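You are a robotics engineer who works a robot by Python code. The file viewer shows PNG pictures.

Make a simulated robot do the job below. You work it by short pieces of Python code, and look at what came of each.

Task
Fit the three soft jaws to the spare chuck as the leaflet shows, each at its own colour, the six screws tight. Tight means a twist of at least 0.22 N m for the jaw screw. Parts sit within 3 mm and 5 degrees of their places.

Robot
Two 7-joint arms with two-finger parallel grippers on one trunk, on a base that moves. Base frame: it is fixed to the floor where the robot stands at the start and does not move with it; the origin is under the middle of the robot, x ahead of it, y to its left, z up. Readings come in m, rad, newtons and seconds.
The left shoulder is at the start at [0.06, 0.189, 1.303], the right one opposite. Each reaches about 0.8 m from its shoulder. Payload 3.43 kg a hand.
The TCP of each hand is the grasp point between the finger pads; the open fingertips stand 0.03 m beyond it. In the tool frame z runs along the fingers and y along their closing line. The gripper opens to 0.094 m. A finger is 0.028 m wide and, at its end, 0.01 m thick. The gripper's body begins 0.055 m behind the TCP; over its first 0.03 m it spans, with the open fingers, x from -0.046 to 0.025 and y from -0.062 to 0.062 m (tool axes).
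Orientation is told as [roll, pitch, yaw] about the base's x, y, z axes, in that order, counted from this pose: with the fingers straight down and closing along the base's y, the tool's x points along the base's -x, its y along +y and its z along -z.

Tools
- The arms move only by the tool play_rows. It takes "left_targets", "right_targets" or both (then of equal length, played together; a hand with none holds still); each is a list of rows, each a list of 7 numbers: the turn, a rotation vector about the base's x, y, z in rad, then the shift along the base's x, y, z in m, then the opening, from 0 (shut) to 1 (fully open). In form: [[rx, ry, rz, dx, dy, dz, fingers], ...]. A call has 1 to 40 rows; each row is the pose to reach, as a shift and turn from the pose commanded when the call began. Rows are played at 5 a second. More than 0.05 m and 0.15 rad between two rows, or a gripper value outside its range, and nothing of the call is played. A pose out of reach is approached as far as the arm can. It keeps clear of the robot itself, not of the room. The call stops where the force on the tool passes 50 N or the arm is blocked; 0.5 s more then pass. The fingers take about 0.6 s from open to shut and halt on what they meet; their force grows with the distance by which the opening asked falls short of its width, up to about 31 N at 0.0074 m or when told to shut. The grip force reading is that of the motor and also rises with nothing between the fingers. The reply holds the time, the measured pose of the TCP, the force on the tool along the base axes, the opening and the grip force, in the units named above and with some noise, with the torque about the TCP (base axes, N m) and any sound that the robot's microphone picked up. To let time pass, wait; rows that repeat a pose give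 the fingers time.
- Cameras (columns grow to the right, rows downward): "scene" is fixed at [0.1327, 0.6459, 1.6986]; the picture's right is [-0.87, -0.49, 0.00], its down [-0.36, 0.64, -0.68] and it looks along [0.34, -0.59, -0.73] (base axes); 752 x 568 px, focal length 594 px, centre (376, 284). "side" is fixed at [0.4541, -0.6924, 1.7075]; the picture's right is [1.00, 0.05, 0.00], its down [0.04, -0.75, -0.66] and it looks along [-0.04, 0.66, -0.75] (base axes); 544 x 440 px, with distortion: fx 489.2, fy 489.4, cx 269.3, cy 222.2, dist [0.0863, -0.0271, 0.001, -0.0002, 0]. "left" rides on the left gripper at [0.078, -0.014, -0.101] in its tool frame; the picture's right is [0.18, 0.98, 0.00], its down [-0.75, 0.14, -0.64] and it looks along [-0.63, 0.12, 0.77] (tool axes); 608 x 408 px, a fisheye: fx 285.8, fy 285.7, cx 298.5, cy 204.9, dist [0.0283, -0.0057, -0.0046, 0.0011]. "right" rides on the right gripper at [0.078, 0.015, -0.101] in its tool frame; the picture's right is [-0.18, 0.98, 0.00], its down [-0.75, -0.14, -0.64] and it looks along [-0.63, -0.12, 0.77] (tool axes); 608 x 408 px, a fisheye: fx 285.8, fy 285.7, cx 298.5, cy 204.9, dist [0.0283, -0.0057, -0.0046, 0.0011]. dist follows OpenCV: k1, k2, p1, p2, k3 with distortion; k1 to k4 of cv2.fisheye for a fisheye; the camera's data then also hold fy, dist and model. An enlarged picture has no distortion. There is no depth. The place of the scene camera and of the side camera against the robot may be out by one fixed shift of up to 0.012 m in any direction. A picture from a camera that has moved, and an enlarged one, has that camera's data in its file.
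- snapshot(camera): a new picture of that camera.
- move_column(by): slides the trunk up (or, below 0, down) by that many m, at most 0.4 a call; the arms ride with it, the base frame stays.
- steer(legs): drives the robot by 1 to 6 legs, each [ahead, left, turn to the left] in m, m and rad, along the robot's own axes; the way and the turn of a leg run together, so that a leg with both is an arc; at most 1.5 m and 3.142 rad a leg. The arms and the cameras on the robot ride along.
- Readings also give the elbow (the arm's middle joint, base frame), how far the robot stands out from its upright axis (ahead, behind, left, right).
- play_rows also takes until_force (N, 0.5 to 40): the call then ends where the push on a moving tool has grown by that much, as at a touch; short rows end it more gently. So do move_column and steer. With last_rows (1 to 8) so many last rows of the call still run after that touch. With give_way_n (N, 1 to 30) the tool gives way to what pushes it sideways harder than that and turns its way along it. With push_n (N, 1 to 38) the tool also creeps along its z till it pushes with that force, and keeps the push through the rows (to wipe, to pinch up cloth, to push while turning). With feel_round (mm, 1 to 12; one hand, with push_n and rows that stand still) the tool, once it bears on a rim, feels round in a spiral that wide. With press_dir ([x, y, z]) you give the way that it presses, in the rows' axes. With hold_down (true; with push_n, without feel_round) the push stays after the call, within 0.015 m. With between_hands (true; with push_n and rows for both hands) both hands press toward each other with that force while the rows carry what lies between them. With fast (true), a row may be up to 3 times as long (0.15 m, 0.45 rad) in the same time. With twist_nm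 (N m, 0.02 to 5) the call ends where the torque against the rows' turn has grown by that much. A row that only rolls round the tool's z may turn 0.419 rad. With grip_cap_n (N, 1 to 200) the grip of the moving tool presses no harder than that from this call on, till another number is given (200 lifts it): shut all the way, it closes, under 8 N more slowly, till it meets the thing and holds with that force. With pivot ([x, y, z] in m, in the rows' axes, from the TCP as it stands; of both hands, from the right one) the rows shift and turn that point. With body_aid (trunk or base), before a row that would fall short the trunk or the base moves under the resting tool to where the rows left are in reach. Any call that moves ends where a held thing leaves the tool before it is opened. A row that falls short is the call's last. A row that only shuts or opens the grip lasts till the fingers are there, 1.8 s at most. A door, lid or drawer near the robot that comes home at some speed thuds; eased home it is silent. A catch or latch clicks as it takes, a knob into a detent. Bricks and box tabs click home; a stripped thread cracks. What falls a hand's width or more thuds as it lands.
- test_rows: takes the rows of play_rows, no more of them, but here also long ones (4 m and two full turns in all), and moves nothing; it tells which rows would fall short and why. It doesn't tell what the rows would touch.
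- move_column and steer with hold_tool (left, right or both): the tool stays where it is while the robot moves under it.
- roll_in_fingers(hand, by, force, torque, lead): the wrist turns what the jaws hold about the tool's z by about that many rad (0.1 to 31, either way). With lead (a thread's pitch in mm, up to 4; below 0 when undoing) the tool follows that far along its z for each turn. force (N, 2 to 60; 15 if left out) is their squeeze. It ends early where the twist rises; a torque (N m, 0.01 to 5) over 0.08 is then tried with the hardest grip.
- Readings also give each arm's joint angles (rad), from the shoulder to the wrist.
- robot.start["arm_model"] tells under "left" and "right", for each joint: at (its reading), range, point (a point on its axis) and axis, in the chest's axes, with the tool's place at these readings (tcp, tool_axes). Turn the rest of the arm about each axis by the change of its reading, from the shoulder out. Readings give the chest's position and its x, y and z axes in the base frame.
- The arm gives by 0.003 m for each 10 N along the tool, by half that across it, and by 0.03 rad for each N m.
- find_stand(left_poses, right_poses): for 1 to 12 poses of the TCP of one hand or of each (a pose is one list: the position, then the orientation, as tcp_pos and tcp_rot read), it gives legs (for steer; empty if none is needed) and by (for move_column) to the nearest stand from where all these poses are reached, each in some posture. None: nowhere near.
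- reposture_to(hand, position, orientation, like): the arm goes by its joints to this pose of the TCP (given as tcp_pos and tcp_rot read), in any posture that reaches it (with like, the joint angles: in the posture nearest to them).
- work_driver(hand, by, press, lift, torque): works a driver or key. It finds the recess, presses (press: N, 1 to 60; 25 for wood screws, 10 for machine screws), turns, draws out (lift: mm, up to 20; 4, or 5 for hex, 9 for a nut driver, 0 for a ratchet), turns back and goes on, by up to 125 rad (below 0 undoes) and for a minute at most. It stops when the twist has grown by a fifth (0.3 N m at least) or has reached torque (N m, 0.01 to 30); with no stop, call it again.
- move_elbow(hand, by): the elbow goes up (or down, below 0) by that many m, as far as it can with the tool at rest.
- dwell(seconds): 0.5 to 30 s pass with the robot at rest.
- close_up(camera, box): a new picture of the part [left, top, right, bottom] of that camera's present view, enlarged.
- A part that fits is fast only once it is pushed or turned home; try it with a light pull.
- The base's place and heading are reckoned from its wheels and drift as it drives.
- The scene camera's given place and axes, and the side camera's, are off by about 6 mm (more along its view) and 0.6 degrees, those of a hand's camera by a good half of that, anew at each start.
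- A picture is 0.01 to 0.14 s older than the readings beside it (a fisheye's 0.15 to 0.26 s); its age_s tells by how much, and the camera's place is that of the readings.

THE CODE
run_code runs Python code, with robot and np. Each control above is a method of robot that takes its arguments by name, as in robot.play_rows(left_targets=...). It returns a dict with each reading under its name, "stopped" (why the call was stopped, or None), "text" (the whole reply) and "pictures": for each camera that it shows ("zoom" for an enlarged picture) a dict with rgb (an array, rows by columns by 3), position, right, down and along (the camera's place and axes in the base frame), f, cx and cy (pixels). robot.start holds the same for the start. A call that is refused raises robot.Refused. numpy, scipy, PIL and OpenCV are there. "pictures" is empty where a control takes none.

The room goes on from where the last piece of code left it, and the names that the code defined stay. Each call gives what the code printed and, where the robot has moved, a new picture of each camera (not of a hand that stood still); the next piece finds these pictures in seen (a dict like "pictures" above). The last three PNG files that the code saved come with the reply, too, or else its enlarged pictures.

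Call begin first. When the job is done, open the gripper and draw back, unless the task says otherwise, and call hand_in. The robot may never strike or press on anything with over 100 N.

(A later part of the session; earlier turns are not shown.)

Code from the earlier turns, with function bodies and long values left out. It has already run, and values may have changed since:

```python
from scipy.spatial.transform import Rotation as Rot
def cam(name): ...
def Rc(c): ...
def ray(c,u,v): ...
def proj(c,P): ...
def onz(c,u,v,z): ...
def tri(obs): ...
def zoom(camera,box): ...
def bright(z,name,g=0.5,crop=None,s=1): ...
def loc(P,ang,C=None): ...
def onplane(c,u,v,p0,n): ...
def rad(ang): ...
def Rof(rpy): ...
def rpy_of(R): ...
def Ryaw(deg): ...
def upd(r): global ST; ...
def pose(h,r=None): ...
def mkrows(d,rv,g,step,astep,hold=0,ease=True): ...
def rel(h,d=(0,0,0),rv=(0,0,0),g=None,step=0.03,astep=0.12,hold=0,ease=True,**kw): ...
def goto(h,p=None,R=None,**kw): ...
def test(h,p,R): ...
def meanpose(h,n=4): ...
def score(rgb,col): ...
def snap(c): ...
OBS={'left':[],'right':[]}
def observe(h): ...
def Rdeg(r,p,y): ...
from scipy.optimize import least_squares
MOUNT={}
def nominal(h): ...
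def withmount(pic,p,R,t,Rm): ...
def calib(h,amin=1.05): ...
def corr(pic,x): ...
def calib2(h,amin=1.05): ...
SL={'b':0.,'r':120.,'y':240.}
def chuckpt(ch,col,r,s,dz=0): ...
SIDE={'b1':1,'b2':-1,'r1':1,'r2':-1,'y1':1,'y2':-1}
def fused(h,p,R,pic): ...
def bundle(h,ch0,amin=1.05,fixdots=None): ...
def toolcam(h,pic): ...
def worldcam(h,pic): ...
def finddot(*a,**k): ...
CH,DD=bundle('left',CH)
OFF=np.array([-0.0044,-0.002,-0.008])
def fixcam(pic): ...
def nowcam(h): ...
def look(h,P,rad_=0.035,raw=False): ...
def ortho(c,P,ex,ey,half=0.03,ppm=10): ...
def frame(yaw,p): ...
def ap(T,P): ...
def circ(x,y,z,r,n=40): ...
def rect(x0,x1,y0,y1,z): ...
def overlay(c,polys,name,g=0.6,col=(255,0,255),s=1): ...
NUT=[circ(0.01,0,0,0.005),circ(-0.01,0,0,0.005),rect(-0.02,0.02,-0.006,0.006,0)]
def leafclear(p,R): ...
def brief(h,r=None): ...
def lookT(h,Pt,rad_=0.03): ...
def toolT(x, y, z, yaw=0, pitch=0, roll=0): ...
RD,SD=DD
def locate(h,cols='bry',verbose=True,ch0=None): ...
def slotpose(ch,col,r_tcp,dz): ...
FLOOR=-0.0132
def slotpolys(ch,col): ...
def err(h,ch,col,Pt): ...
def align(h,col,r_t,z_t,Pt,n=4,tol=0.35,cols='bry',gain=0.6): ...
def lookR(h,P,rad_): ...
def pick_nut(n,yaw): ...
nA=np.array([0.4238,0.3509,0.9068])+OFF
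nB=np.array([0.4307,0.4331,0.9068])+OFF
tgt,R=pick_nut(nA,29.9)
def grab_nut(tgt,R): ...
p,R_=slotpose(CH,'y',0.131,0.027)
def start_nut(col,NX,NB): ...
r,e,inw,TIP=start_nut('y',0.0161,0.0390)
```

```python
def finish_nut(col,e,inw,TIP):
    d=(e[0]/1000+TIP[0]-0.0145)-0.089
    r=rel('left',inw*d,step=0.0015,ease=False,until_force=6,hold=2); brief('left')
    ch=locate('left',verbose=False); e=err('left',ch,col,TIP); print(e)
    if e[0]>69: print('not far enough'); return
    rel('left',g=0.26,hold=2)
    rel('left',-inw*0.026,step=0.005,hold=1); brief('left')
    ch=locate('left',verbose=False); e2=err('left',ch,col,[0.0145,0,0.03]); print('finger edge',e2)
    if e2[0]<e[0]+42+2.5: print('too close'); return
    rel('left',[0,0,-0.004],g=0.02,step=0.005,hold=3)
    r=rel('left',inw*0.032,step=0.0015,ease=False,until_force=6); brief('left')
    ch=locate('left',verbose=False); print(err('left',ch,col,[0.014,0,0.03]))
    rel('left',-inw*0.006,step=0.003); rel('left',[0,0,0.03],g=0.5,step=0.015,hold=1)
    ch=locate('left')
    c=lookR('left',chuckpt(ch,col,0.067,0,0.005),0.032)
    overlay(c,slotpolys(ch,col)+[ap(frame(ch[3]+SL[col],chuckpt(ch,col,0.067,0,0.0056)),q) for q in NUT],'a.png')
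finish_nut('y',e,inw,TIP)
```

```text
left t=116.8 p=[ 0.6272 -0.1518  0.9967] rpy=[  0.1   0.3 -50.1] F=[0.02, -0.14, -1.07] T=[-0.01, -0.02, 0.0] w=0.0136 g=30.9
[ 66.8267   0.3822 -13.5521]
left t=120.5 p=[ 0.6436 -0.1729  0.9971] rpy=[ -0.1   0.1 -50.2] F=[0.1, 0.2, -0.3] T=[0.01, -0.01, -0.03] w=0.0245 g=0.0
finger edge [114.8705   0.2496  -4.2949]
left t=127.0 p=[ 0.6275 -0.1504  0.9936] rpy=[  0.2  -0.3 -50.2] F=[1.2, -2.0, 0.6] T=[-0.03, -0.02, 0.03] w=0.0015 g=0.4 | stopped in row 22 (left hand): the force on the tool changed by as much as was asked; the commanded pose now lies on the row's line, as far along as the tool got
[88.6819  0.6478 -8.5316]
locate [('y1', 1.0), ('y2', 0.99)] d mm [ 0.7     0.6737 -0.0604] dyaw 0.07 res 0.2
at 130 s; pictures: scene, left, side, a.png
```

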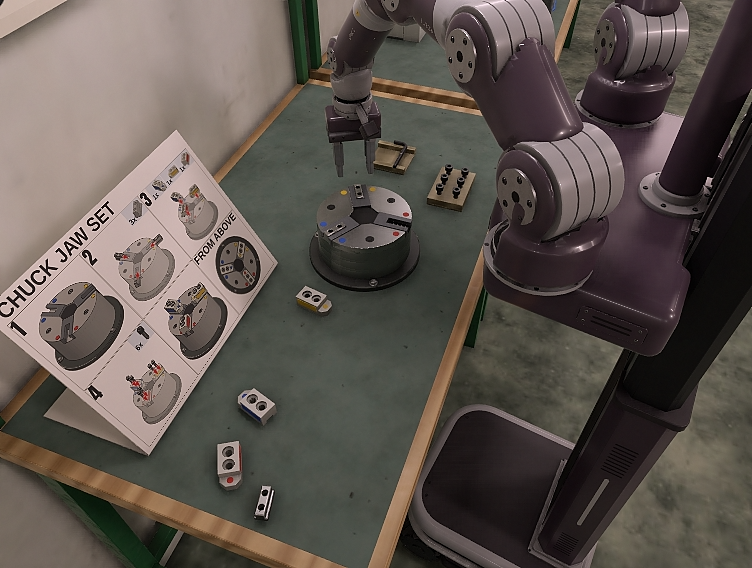

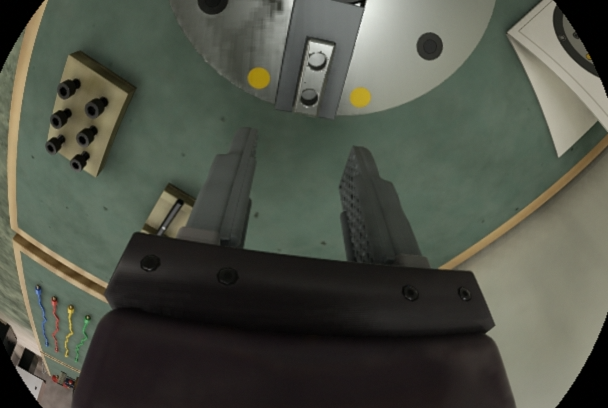

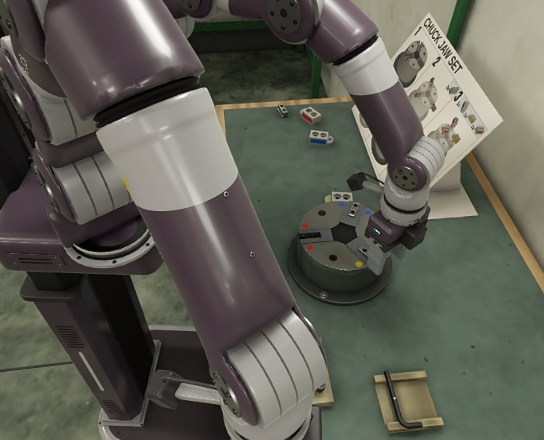

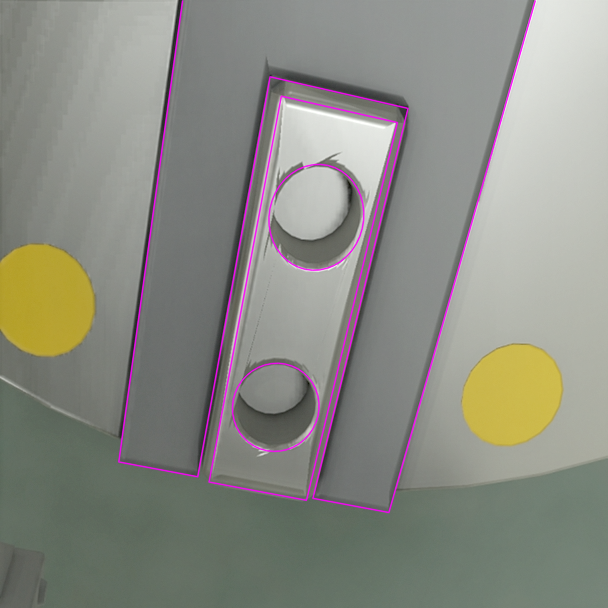

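```python
goto('left',[0.55,0.0,1.06],Ryaw(-55),step=0.04)
nB2=nB+np.array([-0.002,-0.001,0])
tgt,R=pick_nut(nB2,-67.1); brief('left')
```

```text
leaf 0.13323543070174204
left t=136.7 p=[0.4297 0.4144 0.9559] rpy=[  0.    0.1 -66.7] F=[-0.1, -0.2, -0.9] T=[0.01, 0.02, 0.02] w=0.0371 g=0.0
at 137 s; pictures: scene, left, side, a.png
```

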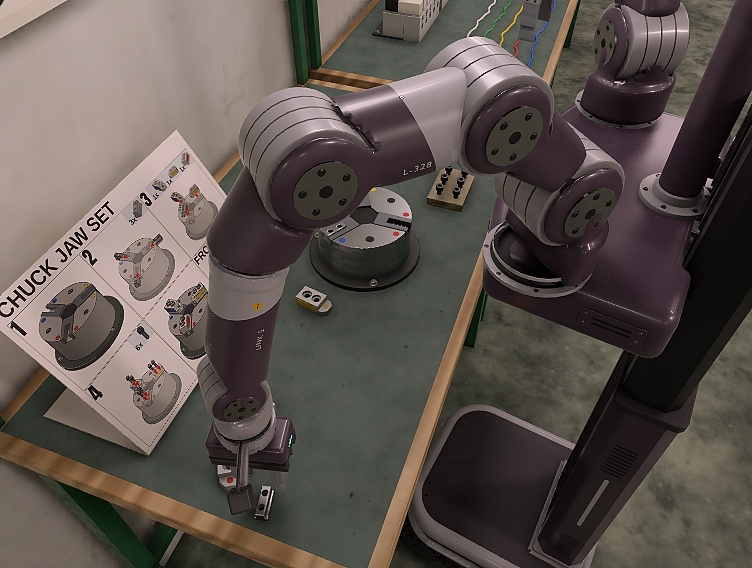

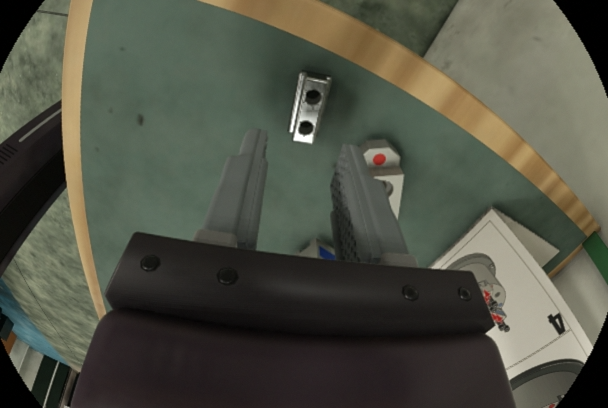

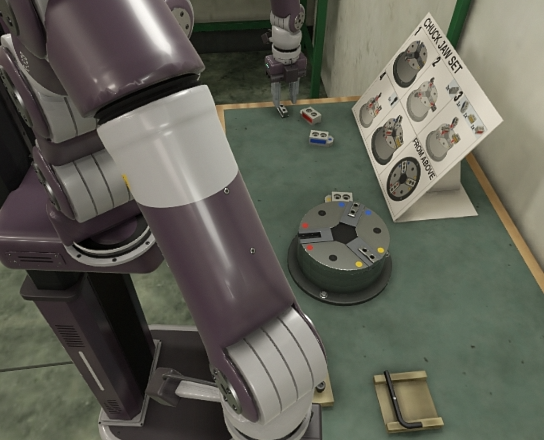

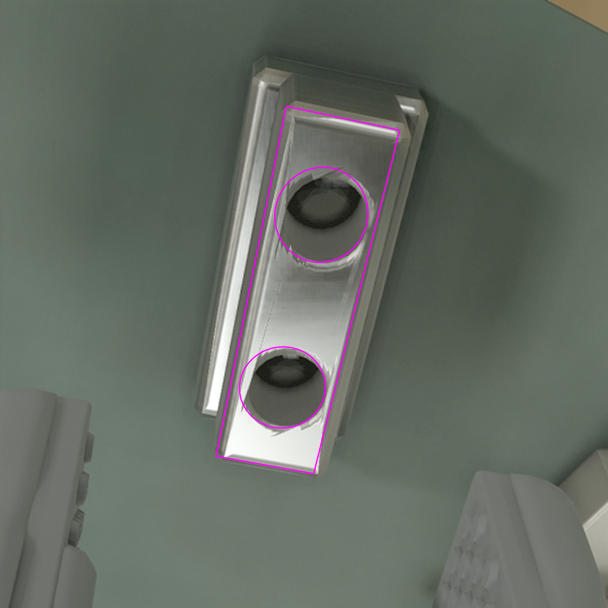

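```python
ct=grab_nut(tgt-0.0007*R[:,0]+0.0004*R[:,1],R)
p,R_=slotpose(CH,'r',0.131,0.027); test('left',p,R_)
```

```text
left t=139.8 p=[0.4323 0.4155 0.9106] rpy=[  0.    0.1 -67.3] F=[-0.1, -0.2, 0.8] T=[-0.03, -0.03, -0.01] w=0.0371 g=0.1 | stopped in row 8 (left hand): the force on the tool changed by as much as was asked; the commanded pose now lies on the row's line, as far along as the tool got
left t=141.8 p=[0.4319 0.416  0.9187] rpy=[ -0.1   0.1 -67.3] F=[-0.17, -0.05, -0.05] T=[-0.04, -0.01, -0.01] w=0.0137 g=31.3
left t=144.9 p=[0.4322 0.4173 1.0494] rpy=[ -0.1   0.  -67.3] F=[-0.08, -0.01, -0.89] T=[-0.04, 0.0, -0.01] w=0.0137 g=31.2
every row is in reach
at 145 s; pictures: scene, left, side, b.png
```

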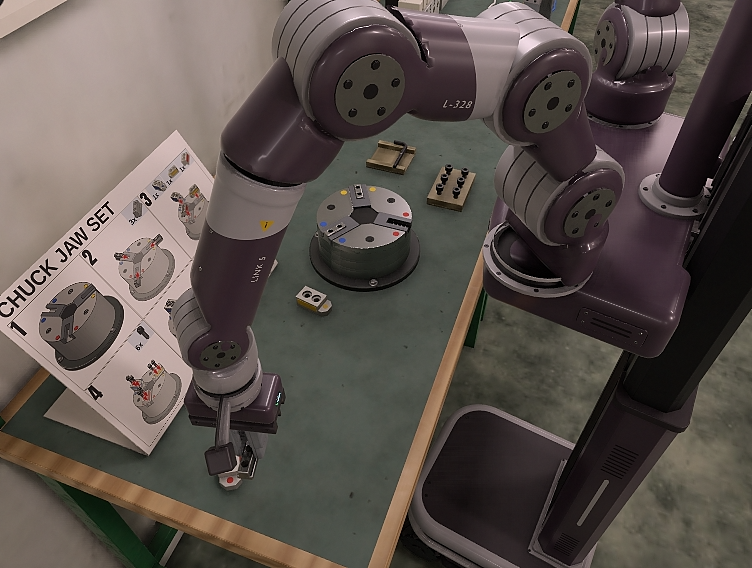

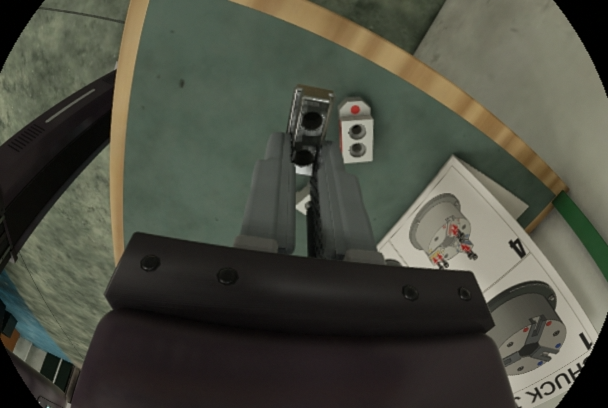

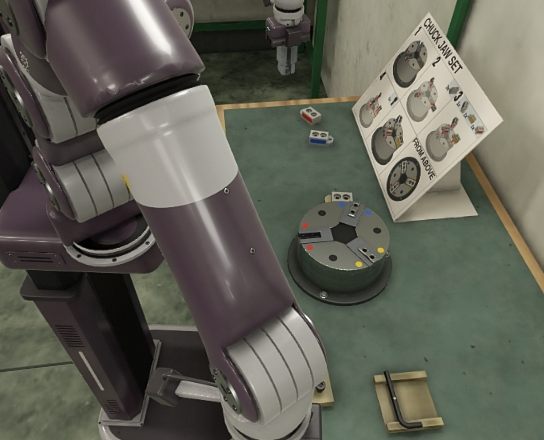

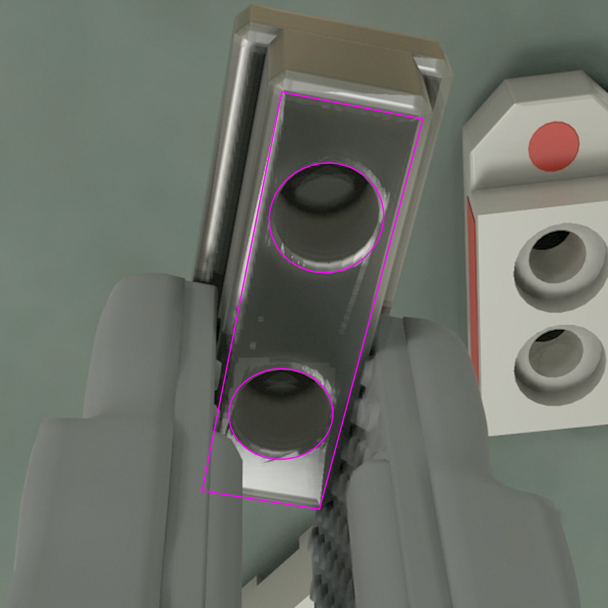

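```python
goto('left',[0.48,0.12,1.06],Ryaw(-125),step=0.04,astep=0.14)
r,e,inw,TIP=start_nut('r',0.0173,0.0391)
c=look('scene',chuckpt(CH,'r',0.095,0,-0.005),0.04); overlay(c,[],'a.png',0.5);
```

```text
left t=150.1 p=[ 0.4322 -0.094   1.0475] rpy=[   0.     0.2 -170.6] F=[0.8, -0.9, -0.5] T=[-0.01, 0.05, -0.01] w=0.0137 g=30.7
left t=151.7 p=[ 0.4319 -0.0928  0.9991] rpy=[   0.     0.2 -170.6] F=[0.3, -1.02, -1.05] T=[-0.03, 0.04, -0.02] w=0.0137 g=31.0
  r,s,z [ 95.01  -1.14 -12.  ] rot [-0.03  0.17  0.19]
  r,s,z [ 91.69  -0.75 -12.83] rot [-0.03  0.17  0.2 ]
  r,s,z [ 90.89  -0.33 -12.68] rot [-0.03  0.17  0.2 ]
left t=156.6 p=[ 0.4428 -0.0922  0.9986] rpy=[   0.     0.1 -170.6] F=[0.3, -0.67, -0.74] T=[-0.02, 0.02, -0.04] w=0.0137 g=31.2
[ 83.7262  -0.1539 -12.9034]
at 157 s; pictures: scene, left, side, b.png, a.png
```

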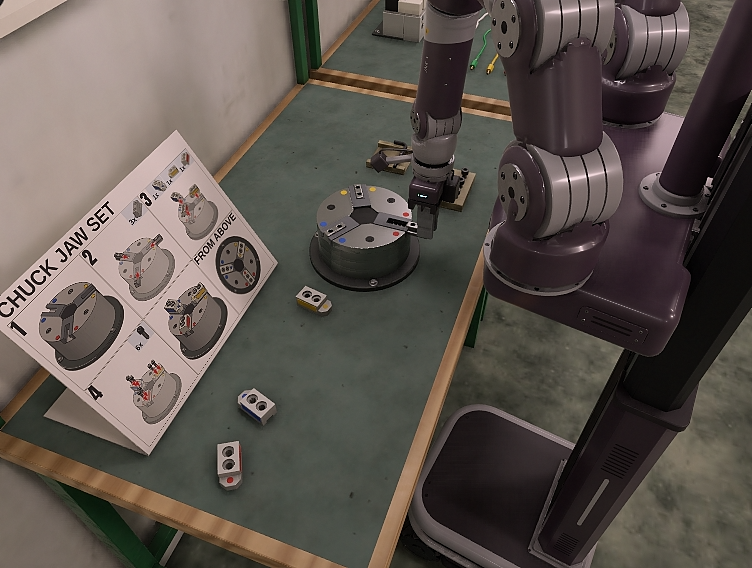

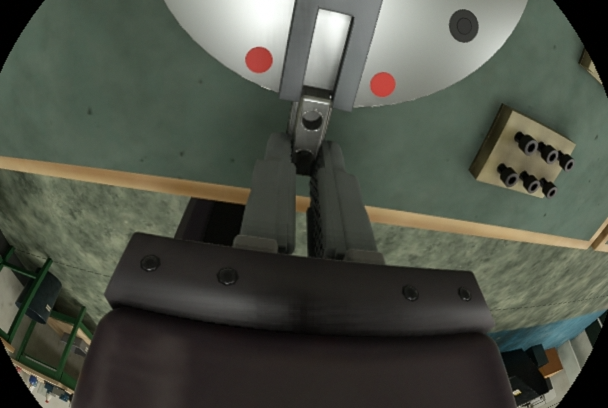

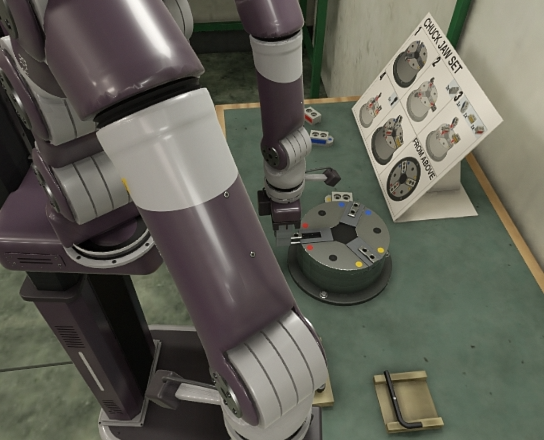

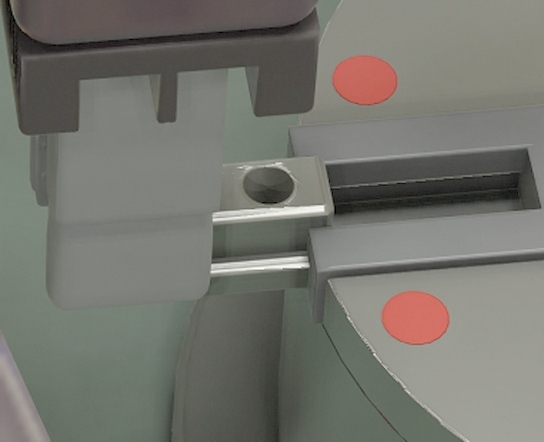

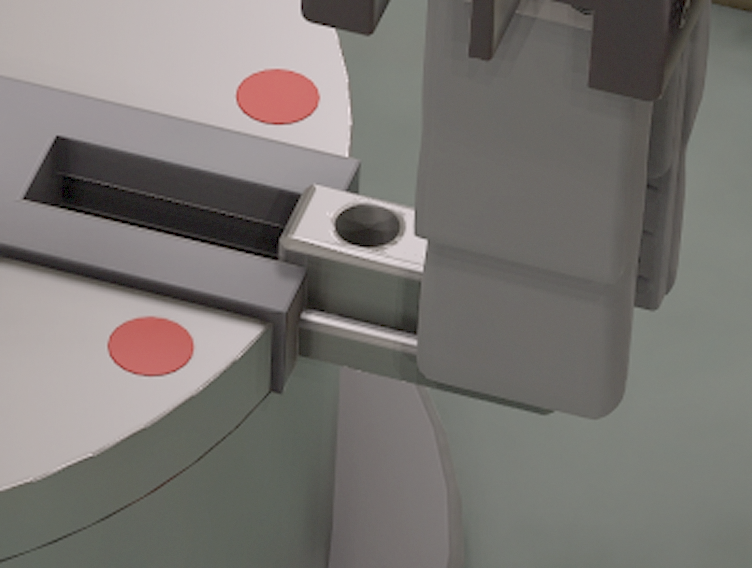

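```python
finish_nut('r',e,inw,TIP)
```

```text
left t=160.3 p=[ 0.4608 -0.0904  0.9969] rpy=[   0.     0.1 -170.6] F=[-0.52, -0.02, -0.81] T=[0.02, 0.01, 0.0] w=0.0137 g=31.2
[ 64.981    0.0619 -13.2193]
left t=163.7 p=[ 0.4358 -0.0931  0.9984] rpy=[  -0.1    0.2 -170.6] F=[0.4, -0.3, 0.6] T=[-0.02, 0.02, -0.01] w=0.0248 g=0.0
finger edge [114.1035   0.4859  -3.4467]
left t=169.8 p=[ 0.4621 -0.0903  0.9938] rpy=[  -0.2   -0.1 -170.5] F=[-0.6, -0.1, -0.1] T=[0.0, 0.05, 0.0] w=0.0013 g=0.1 | stopped in row 21 (left hand): the force on the tool changed by as much as was asked; the commanded pose now lies on the row's line, as far along as the tool got
[88.6608 -0.05   -7.7166]
locate [('r1', 1.0), ('r2', 1.0)] d mm [ 1.2587  1.0303 -0.1107] dyaw 0.12 res 0.4
at 173 s; pictures: scene, left, side, a.png
```

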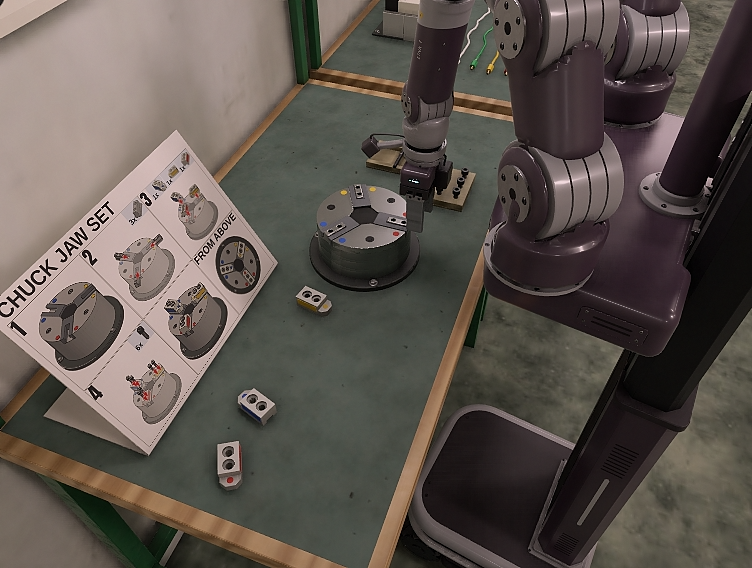

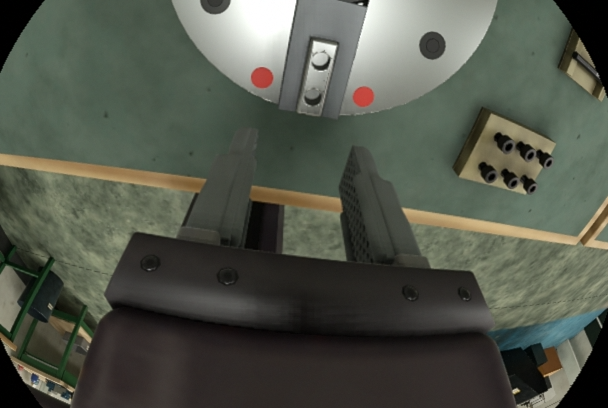

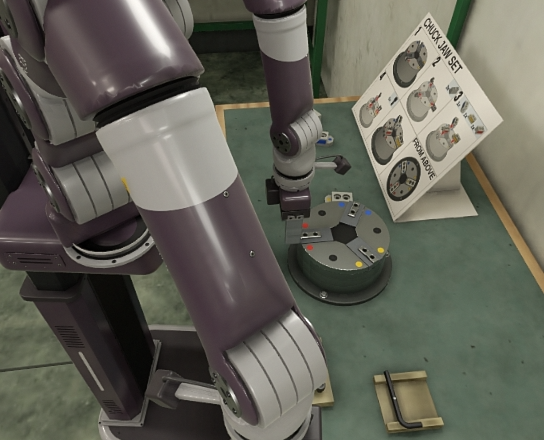

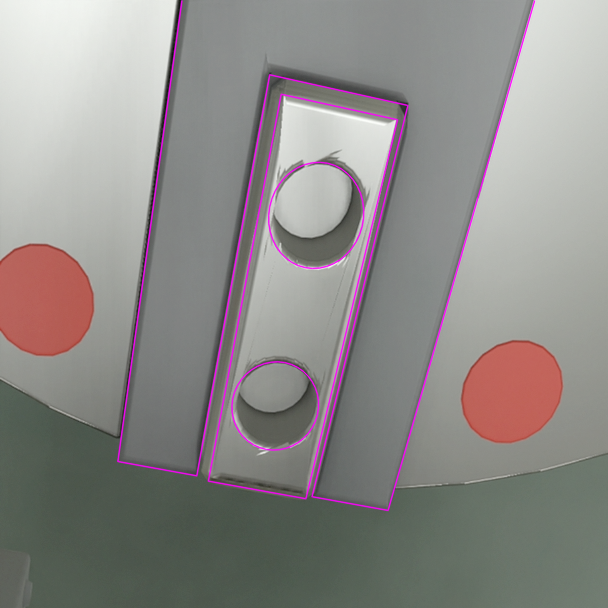

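```python
JAW=[circ(0.01,0,0,0.0087),circ(-0.01,0,0,0.0087),rect(-0.023,0.023,-0.015,0.015,0)]
JP={'b':(np.array([0.5287,0.317,0.9118])+OFF+[-0.0012,-0.0005,0],172.0),'y':(np.array([0.5765,0.0953,0.9118])+OFF,-0.9),'r':(np.array([0.5083,0.4096,0.9118])+OFF+[-0.0015,-0.001,0],-50.2)}
def yawto(h,p,yaw_from,yaw_to,n=None,**kw):
    # explicit direction of a long turn
    p0,R=pose(h); n=n or int(np.ceil(abs(yaw_to-yaw_from)/150+1e-9)) or 1
    for i in range(1,n+1):
        r=goto(h,p0+(np.array(p)-p0)*i/n,Ryaw(yaw_from+(yaw_to-yaw_from)*i/n),step=0.04,astep=0.145,**kw)
        if r['stopped']: brief(h); return r
    return r
def hover_jaw(col):
    j,yaw=JP[col]; R=Ryaw(yaw); tgt=j-0.017*R[:,0]
    goto('left',np.r_[tgt[:2],0.96],R,g=0.58,hold=1); brief('left')
    c=look('left',j+0.005*R[:,0],0.04); overlay(c,[ap(frame(yaw+180,j),q) for q in JAW],'a.png')
    return c,tgt,R
rel('left',[0.06,0.03,0.05])
yawto('left',[0.53,0.10,1.07],-170,20)
j,yaw=JP['b']; tgt=j-0.017*Ryaw(yaw)[:,0]; print('leaf',leafclear(np.r_[tgt[:2],0.919],Ryaw(yaw)))
yawto('left',np.r_[tgt[:2],1.04],20,172)
c,tgt,R=hover_jaw('b')
```

```text
leaf 0.09672854554075908
left t=187.9 p=[0.5042 0.3173 0.9596] rpy=[  0.2   0.1 172.3] F=[0.7, -0.5, -0.1] T=[-0.01, 0.03, 0.01] w=0.0541 g=0.1
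at 188 s; pictures: scene, left, side, a.png
```

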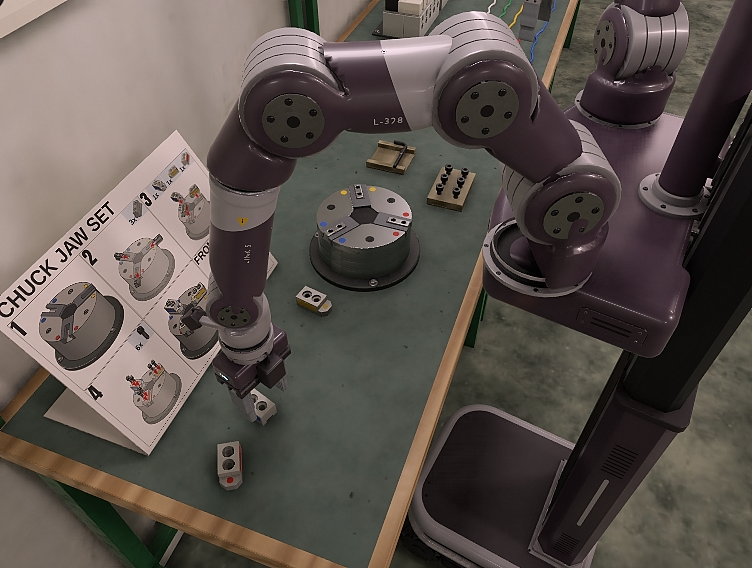

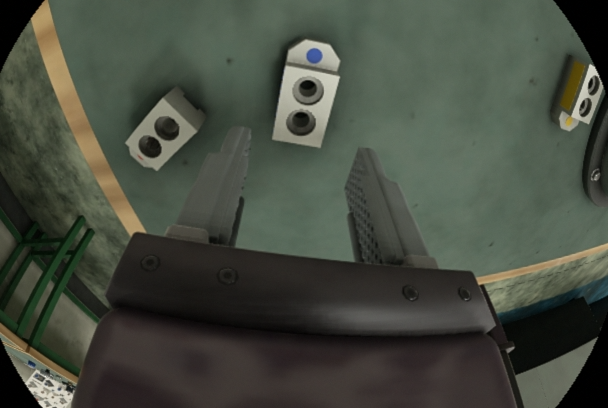

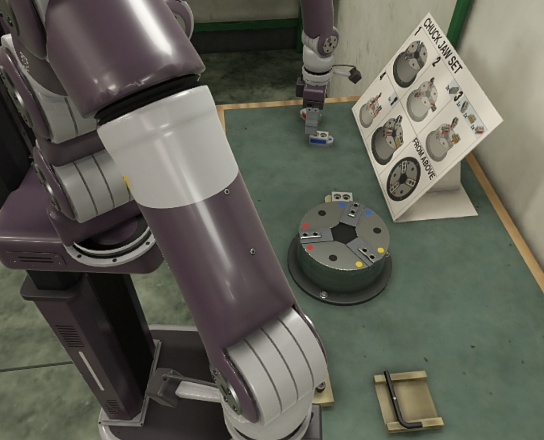

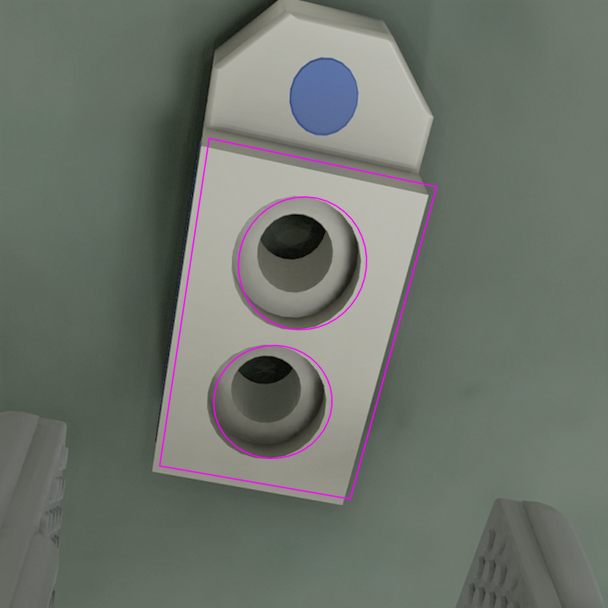

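```python
from scipy.ndimage import gaussian_filter, map_coordinates
def dense(P,ds=0.0007,trim=True):
    out=[];tan=[]
    for a,b in zip(P[:-1],P[1:]):
        L=np.linalg.norm(b-a); n=max(1,int(round(L/ds))) if len(P)<20 else 1
        for i in range(n): out.append((i+0.5)/n)
        tan.append(n)
    return tan
def samp(polys,ns):
    A=[];B=[]
    for P,nn in zip(polys,ns):
        for a,b,n in zip(P[:-1],P[1:],nn):
            t=((np.arange(n)+0.5)/n)[:,None]; A.append(a+(b-a)*t); B.append(np.repeat([(b-a)],n,0))
    A=np.vstack(A);B=np.vstack(B); return A,B/np.linalg.norm(B,axis=1)[:,None]
def edgefit(c,fn,x0,scale,search=(14,8,4,3),prior=None,sig=1.0,minmag=1.5,gamma=0.7):
    g=gaussian_filter(255*(c['rgb'].astype(float).mean(2)/255)**gamma,sig); x=np.array(x0,float); ns=[dense(P) for P in fn(x)]; H,W=g.shape
    for S in search:
        A,B=samp(fn(x),ns); uv=proj(c,A); t=proj(c,A+B*1e-4)-uv; t/=np.linalg.norm(t,axis=1)[:,None]; n=np.c_[-t[:,1],t[:,0]]
        s=np.arange(-S-1,S+1.01,0.25); q=uv[:,None]+s[None,:,None]*n[:,None]-0.5
        pr=map_coordinates(g,[q[...,1],q[...,0]],order=1,mode='nearest'); d=np.abs(pr[:,8:]-pr[:,:-8])/2; ss=s[4:-4]
        i=(d*np.exp(-(ss/(1.5*S))**2)).argmax(1); mag=d[np.arange(len(i)),i]; ok=(mag>minmag)&(np.abs(ss[i])<S-0.2)&(uv[:,0]>3)&(uv[:,0]<W-3)&(uv[:,1]>3)&(uv[:,1]<H-3)
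        tg=uv+ss[i][:,None]*n
        def res(y):
            A2,_=samp(fn(y),ns); r=((proj(c,A2)-tg)*n).sum(1)[ok]
            return r if prior is None else np.r_[r,(y-np.array(x0))/np.array(prior)]
        sol=least_squares(res,x,x_scale=scale,loss='cauchy',f_scale=max(0.7,S/6)); x=sol.x
    r=sol.fun[:ok.sum()]
    return x,(int(ok.sum()),len(ok),round(float(np.median(np.abs(r))),2))
j,yaw=JP['b']
def fn(x): return [ap(frame(x[2],[x[0],x[1],j[2]]),q) for q in [circ(0.01,0,0,x[3]),circ(-0.01,0,0,x[3]),rect(x[4],x[5],-x[6],x[6],0)]]
x,q=edgefit(c,fn,[j[0],j[1],yaw+180,0.0087,-0.024,0.022,0.015],[1e-3,1e-3,1,1e-3,1e-3,1e-3,1e-3]); print(x*1000,q)
T=frame(x[2],[x[0],x[1],j[2]])
def fn2(y): return [ap(T,circ(0.01,0,y[0],y[1])),ap(T,circ(-0.01,0,y[0],y[1]))]
y,q=edgefit(c,fn2,[-0.004,0.0053],[1e-3,1e-3]); print(y*1000,q)
overlay(c,fn(x)+fn2(y),'a.png')
JAW=[circ(0.01,0,0,x[3]),circ(-0.01,0,0,x[3]),rect(x[4],x[5],-x[6],x[6],0)]
def grab_jaw(x):
    R=Ryaw(x[2]-180); tgt=np.r_[x[:2],0]-0.017*R[:,0]
    goto('left',np.r_[tgt[:2],0.916],R,step=0.02,hold=1)
    r=rel('left',[0,0,-0.011],step=0.001,ease=False,until_force=3); brief('left')
    rel('left',[0,0,0.007],g=0.42,step=0.005,hold=2)
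    rel('left',g=0.0,hold=3); brief('left')
    c0,_=lookT('left',[0.02,0,0.013],0.036)
    rel('left',[0,0,0.03],step=0.01); rel('left',[0,0,0.10],step=0.04,hold=2); brief('left')
    ct,_=lookT('left',[0.02,0,0.013],0.036)
    f=lambda y:[ap(toolT(y[0],y[1],y[2],y[3],y[4],y[5]),q) for q in [JAW[0],JAW[1],np.array([[-0.002,0.015,0],[JAW[2][1,0],0.015,0],[JAW[2][1,0],-0.015,0],[-0.002,-0.015,0]])]]
    for cc in (c0,ct):
        y,q=edgefit(cc,f,[0.017,0,0.013,0,0,0],[1e-3]*3+[1]*3,prior=[0.01,0.01,0.005,2,0.3,0.3],search=(20,10,5,3)); print(y[:3]*1000,y[3:],q)
    overlay(ct,f(y),'b.png'); return y
JH=grab_jaw(x)
```

```text
[   523.0877    315.3955 351801.9749      8.7685    -24.0718     22.0325     15.0615] (298, 298, 0.24)
[-4.9373  5.2514] (80, 80, 0.02)
left t=191.4 p=[0.5088 0.3191 0.9104] rpy=[ -0.2   0.3 171.6] F=[-0.5, -0.3, 0.9] T=[0.0, -0.02, 0.02] w=0.0541 g=0.1 | stopped in row 8 (left hand): the force on the tool changed by as much as was asked; the commanded pose now lies on the row's line, as far along as the tool got
left t=193.6 p=[0.5088 0.3177 0.9171] rpy=[ -0.2   0.3 171.6] F=[-0.5, 0.16, 0.98] T=[-0.04, 0.02, -0.01] w=0.0295 g=31.2
left t=196.4 p=[0.5086 0.3181 1.0476] rpy=[ -0.1   0.1 171.7] F=[-0.09, 0.16, -0.02] T=[-0.01, 0.03, 0.0] w=0.0295 g=30.9
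[17.5216  0.0514 13.5276] [-0.1642 -0.0368 -0.1005] (191, 191, 0.23)
[17.4907  0.049  13.585 ] [-0.1683  0.0192 -0.1286] (191, 191, 0.22)
at 196 s; pictures: scene, left, side, a.png, b.png
```

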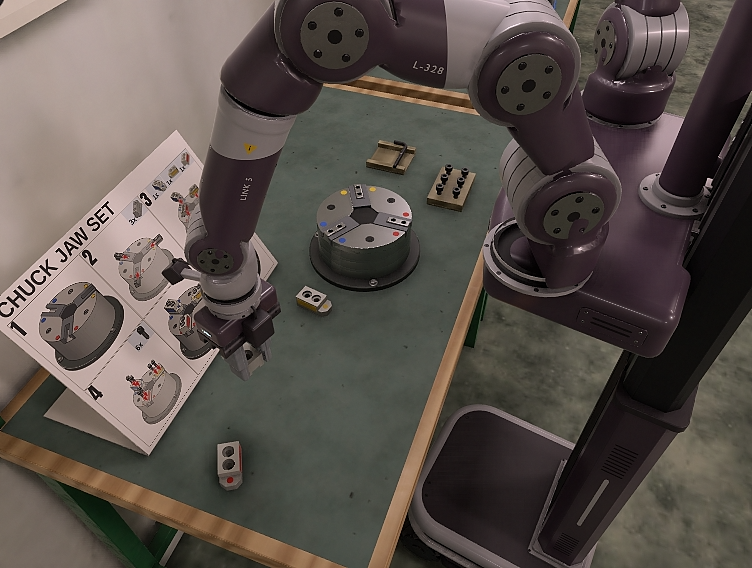

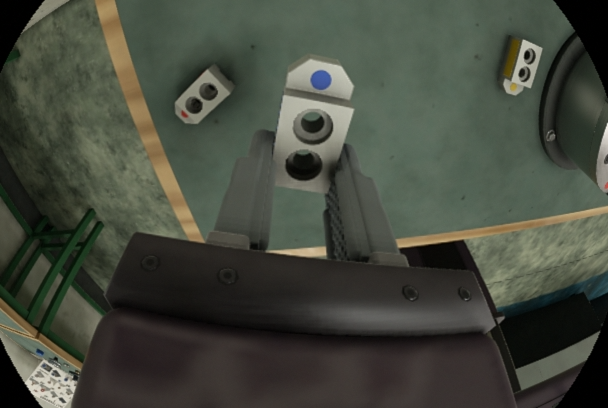

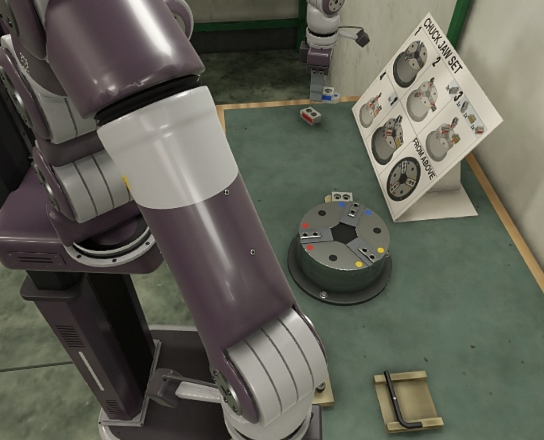

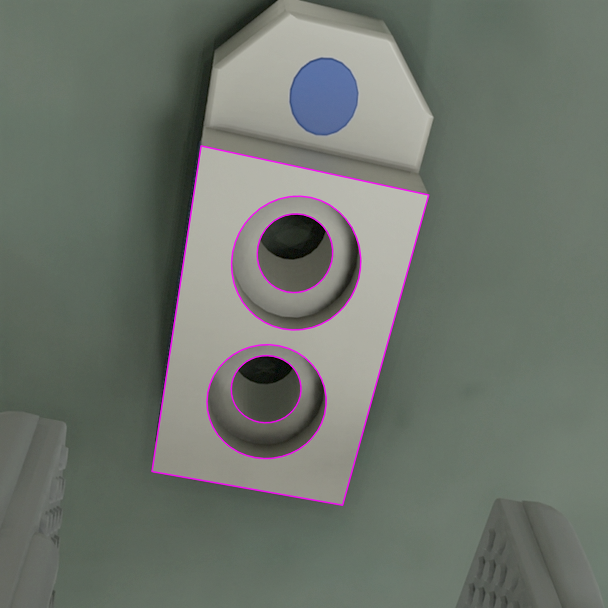

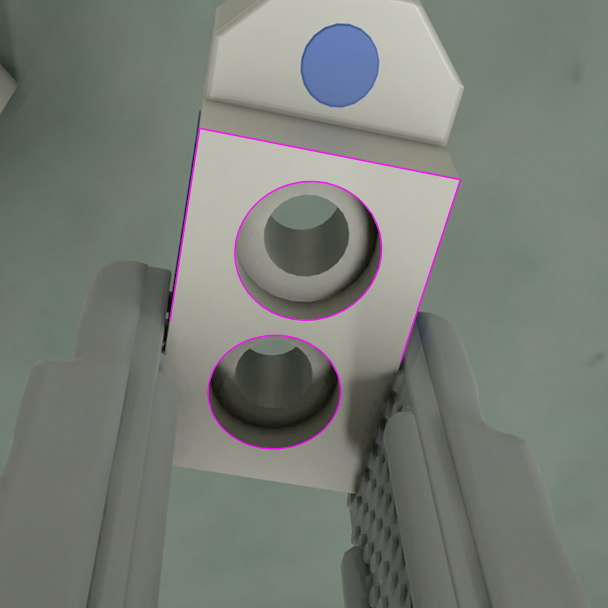

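```python
JAW=[circ(0.01,0,0,0.00875),circ(-0.01,0,0,0.00875),rect(-0.024,0.022,-0.015,0.015,0)]
def jaw_in_hand(y0=None):
    ct,_=lookT('left',[0.02,0,0.013],0.036)
    f=lambda y:[ap(toolT(y[0],y[1],y[2],y[3],y[4],y[5]),q) for q in [JAW[0],JAW[1],np.array([[-0.002,0.015,0],[0.022,0.015,0],[0.022,-0.015,0],[-0.002,-0.015,0]])]]
    y,q=edgefit(ct,f,[0.017,0,0.013,0,0,0] if y0 is None else y0,[1e-3]*3+[1]*3,prior=[0.01,0.01,0.005,2,0.3,0.3],search=(20,10,5,3)); print('in hand',y[:3]*1000,y[3:],q); return y
JH=jaw_in_hand()
def align_jaw(col,JH,z_top,n=5,tol=0.25,r_t=0.0669,usez=True):
    for i in range(n+1):
        ch=locate('left',col,verbose=False); e=err('left',ch,col,JH[:3]); p,R=pose('left')
        Rt=Ryaw(ch[3]+SL[col]-JH[3]); rv=Rot.from_matrix(Rt@R.T).as_rotvec()
        print('  r,s,z',np.round(e,2),'rot',np.round(np.degrees(rv),2))
        if i==n or (abs(e[1])<tol*1.4 and abs(e[0]-r_t*1000)<tol and (not usez or abs(e[2]-z_top*1000)<1.0)): break
        d=chuckpt(ch,col,r_t,0,z_top)-(p+R@JH[:3])
        if not usez: d[2]=0
        d=np.where(np.abs(d)>0.0012,d-np.sign(d)*0.0003,d*0.65)
        rel('left',d,rv if np.linalg.norm(rv)>0.007 else np.zeros(3),step=0.005,hold=1)
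    return ch
def bring_jaw(col,JH,yaw_from,yaw_to):
    p,R=slotpose(CH,col,0.0669+JH[0],0.008+0.024+JH[2])
    yawto('left',np.r_[p[:2],1.06],yaw_from,yaw_to)
    goto('left',p+[0,0,0.002],R,step=0.015,hold=1); brief('left')
    return align_jaw(col,JH,0.032)
ch=bring_jaw('b',JH,172,69.6)
c=look('scene',chuckpt(ch,'b',0.07,0,0.01),0.045); overlay(c,[],'b.png',0.5);
```

```text
in hand [17.5328  0.0373 13.5128] [-0.1881  0.0944 -0.0676] (191, 191, 0.23)
left t=202.0 p=[0.5913 0.0064 1.0199] rpy=[ 0.1  0.  69.6] F=[0.1, 0.1, -2.1] T=[0.03, -0.01, 0.02] w=0.0295 g=30.8
too few dots ['b2']
Traceback (most recent call last):
  File "code39", line 24, in <module>
    ch=bring_jaw('b',JH,172,69.6)
  File "code39", line 23, in bring_jaw
    return align_jaw(col,JH,0.032)
  File "code39", line 10, in align_jaw
    ch=locate('left',col,verbose=False); e=err('left',ch,col,JH[:3]); p,R=pose('left')
                                           ~~~^^^^^^^^^^^^^^^^^^^^^^
  File "code25", line 6, in err
    p,R=pose(h); return loc(p+R@np.array(Pt)-[0,0,ch[2]],ch[3]+SL[col],ch[:2])
                                                  ~~^^^
TypeError: 'NoneType' object is not subscriptable
at 202 s; pictures: scene, left, side, 327_zoom.png, 332_zoom.png
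```

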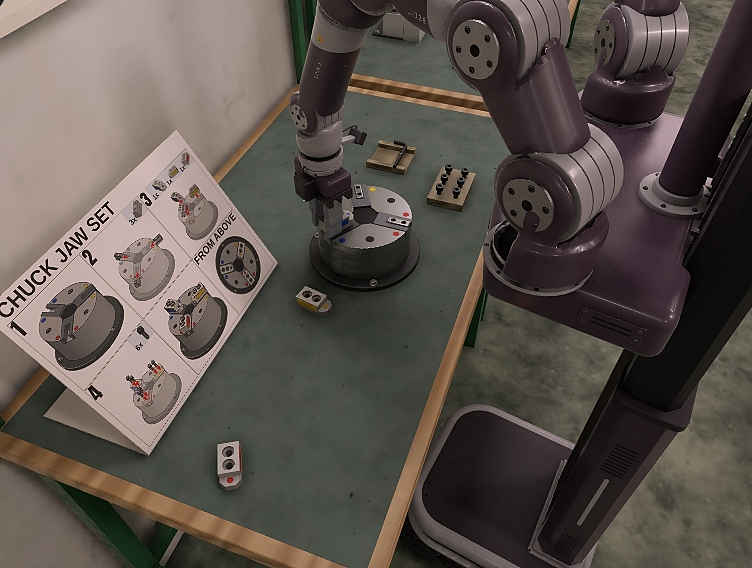

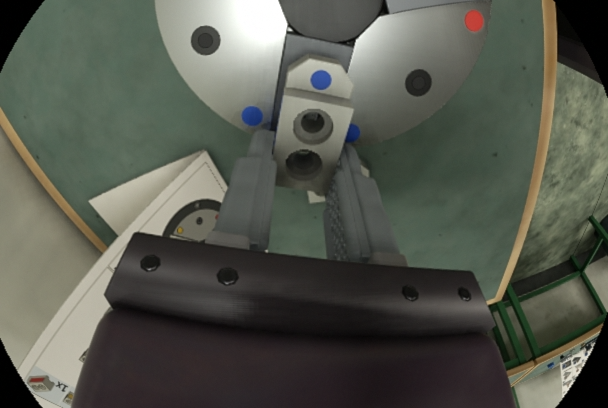

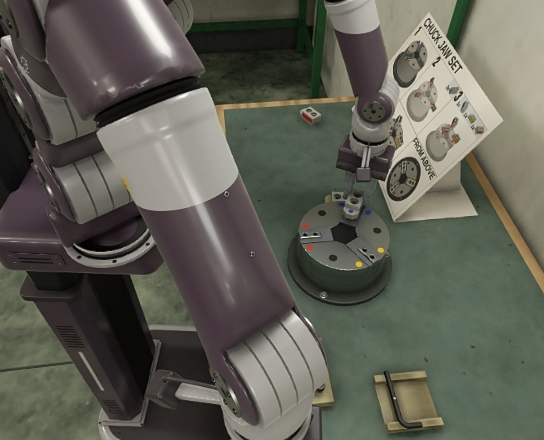

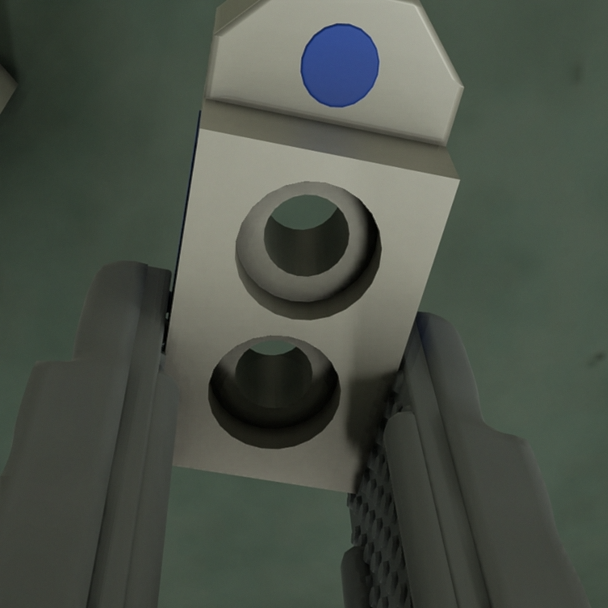

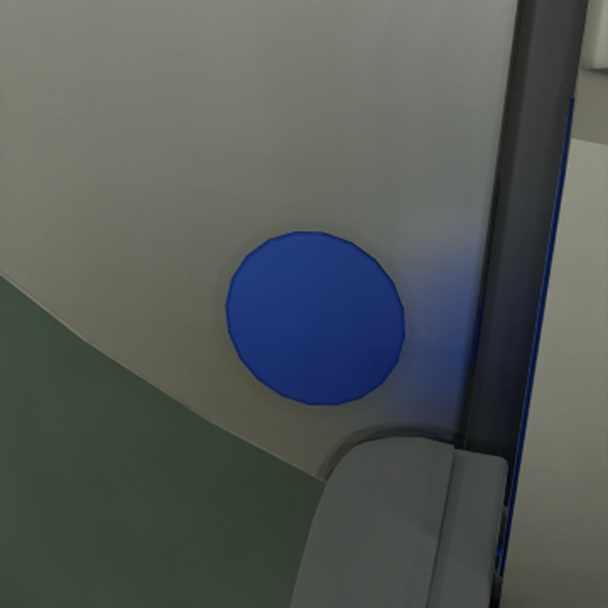

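```python
KR,KRAD,KZ=0.0657,0.008,0.0
def chuckfeat(ch,kr=None,krad=None,kz=None):
    kr=KR if kr is None else kr; krad=KRAD if krad is None else krad; kz=KZ if kz is None else kz
    out=[circ(*chuckpt(ch,k[0],RD,SD*SIDE[k]),0.006,32) for k in SIDE]
    out+=[circ(*(np.r_[ch[:3]]+kr*rad(ch[3]+60+120*i)+[0,0,kz]),krad,40) for i in range(3)]
    return out
def rcam(h,z):
    p,R=pose(h); M=MOUNT[h]; return withmount(z,p,R,M['t'],M['R'])
z=rcam('left',zoom('left',[180,0,495,160]))
x,q=edgefit(z,lambda x:chuckfeat(x[:4],x[4],x[5],0.0),np.r_[CH,KR,KRAD],[1e-3]*3+[1,1e-3,1e-3],search=(10,6,3,2),minmag=3); print((x[:3]-CH[:3])*1000,x[3:],q)
overlay(z,chuckfeat(x[:4],x[4],x[5],0.0),'a.png',s=2)
# check cap geometry on the earlier calibration views
for p,R,pic,o in OBS['left'][:14]:
    if sum(v[1]>1.05 for v in o.values())>=4:
        M=MOUNT['left']; cc=withmount(pic,p,R,M['t'],M['R'])
        y,q=edgefit(cc,lambda x:chuckfeat(x[:4],x[4],x[5],0.0),np.r_[CH,KR,KRAD],[1e-3]*3+[1,1e-3,1e-3],search=(4,3,2),minmag=5,sig=0.5); print((y[:3]-CH[:3])*1000,y[3],y[4:]*1000,q)
```

```text
[ 1.2524 -0.9823  0.568 ] [69.4162  0.0658  0.0079] (146, 312, 0.24)
[1.3549 0.2503 0.5417] 69.49231263700494 [65.8923  7.7151] (310, 312, 0.02)
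[-0.3366  0.0664 -0.4851] 69.5990709151223 [65.8864  7.7227] (216, 312, 0.03)
[-1.0803  0.3823 -0.1638] 69.47341217642015 [65.8485  7.7759] (233, 312, 0.03)
[ 0.5808 -0.6277 -0.5188] 69.56881104579783 [65.936   7.7543] (152, 312, 0.02)
[0.0295 0.9016 0.0148] 69.50676492938581 [65.8505  7.8049] (151, 312, 0.02)
[0.2714 0.5264 0.1735] 69.52467984344301 [65.9275  7.7625] (234, 312, 0.02)
[ 0.2493  0.6273 -0.1053] 69.54039987822063 [66.0063  7.8093] (194, 312, 0.02)
[0.7416 0.1899 0.1818] 69.55005984634789 [65.882   7.7051] (298, 312, 0.24)
[-0.1285  0.7226 -1.281 ] 69.60724099378179 [65.9127  7.7203] (298, 312, 0.23)
[ 0.2595 -0.5504  0.9007] 69.5410302148609 [65.9094  7.722 ] (297, 312, 0.23)
at 202 s; pictures: a.png
```

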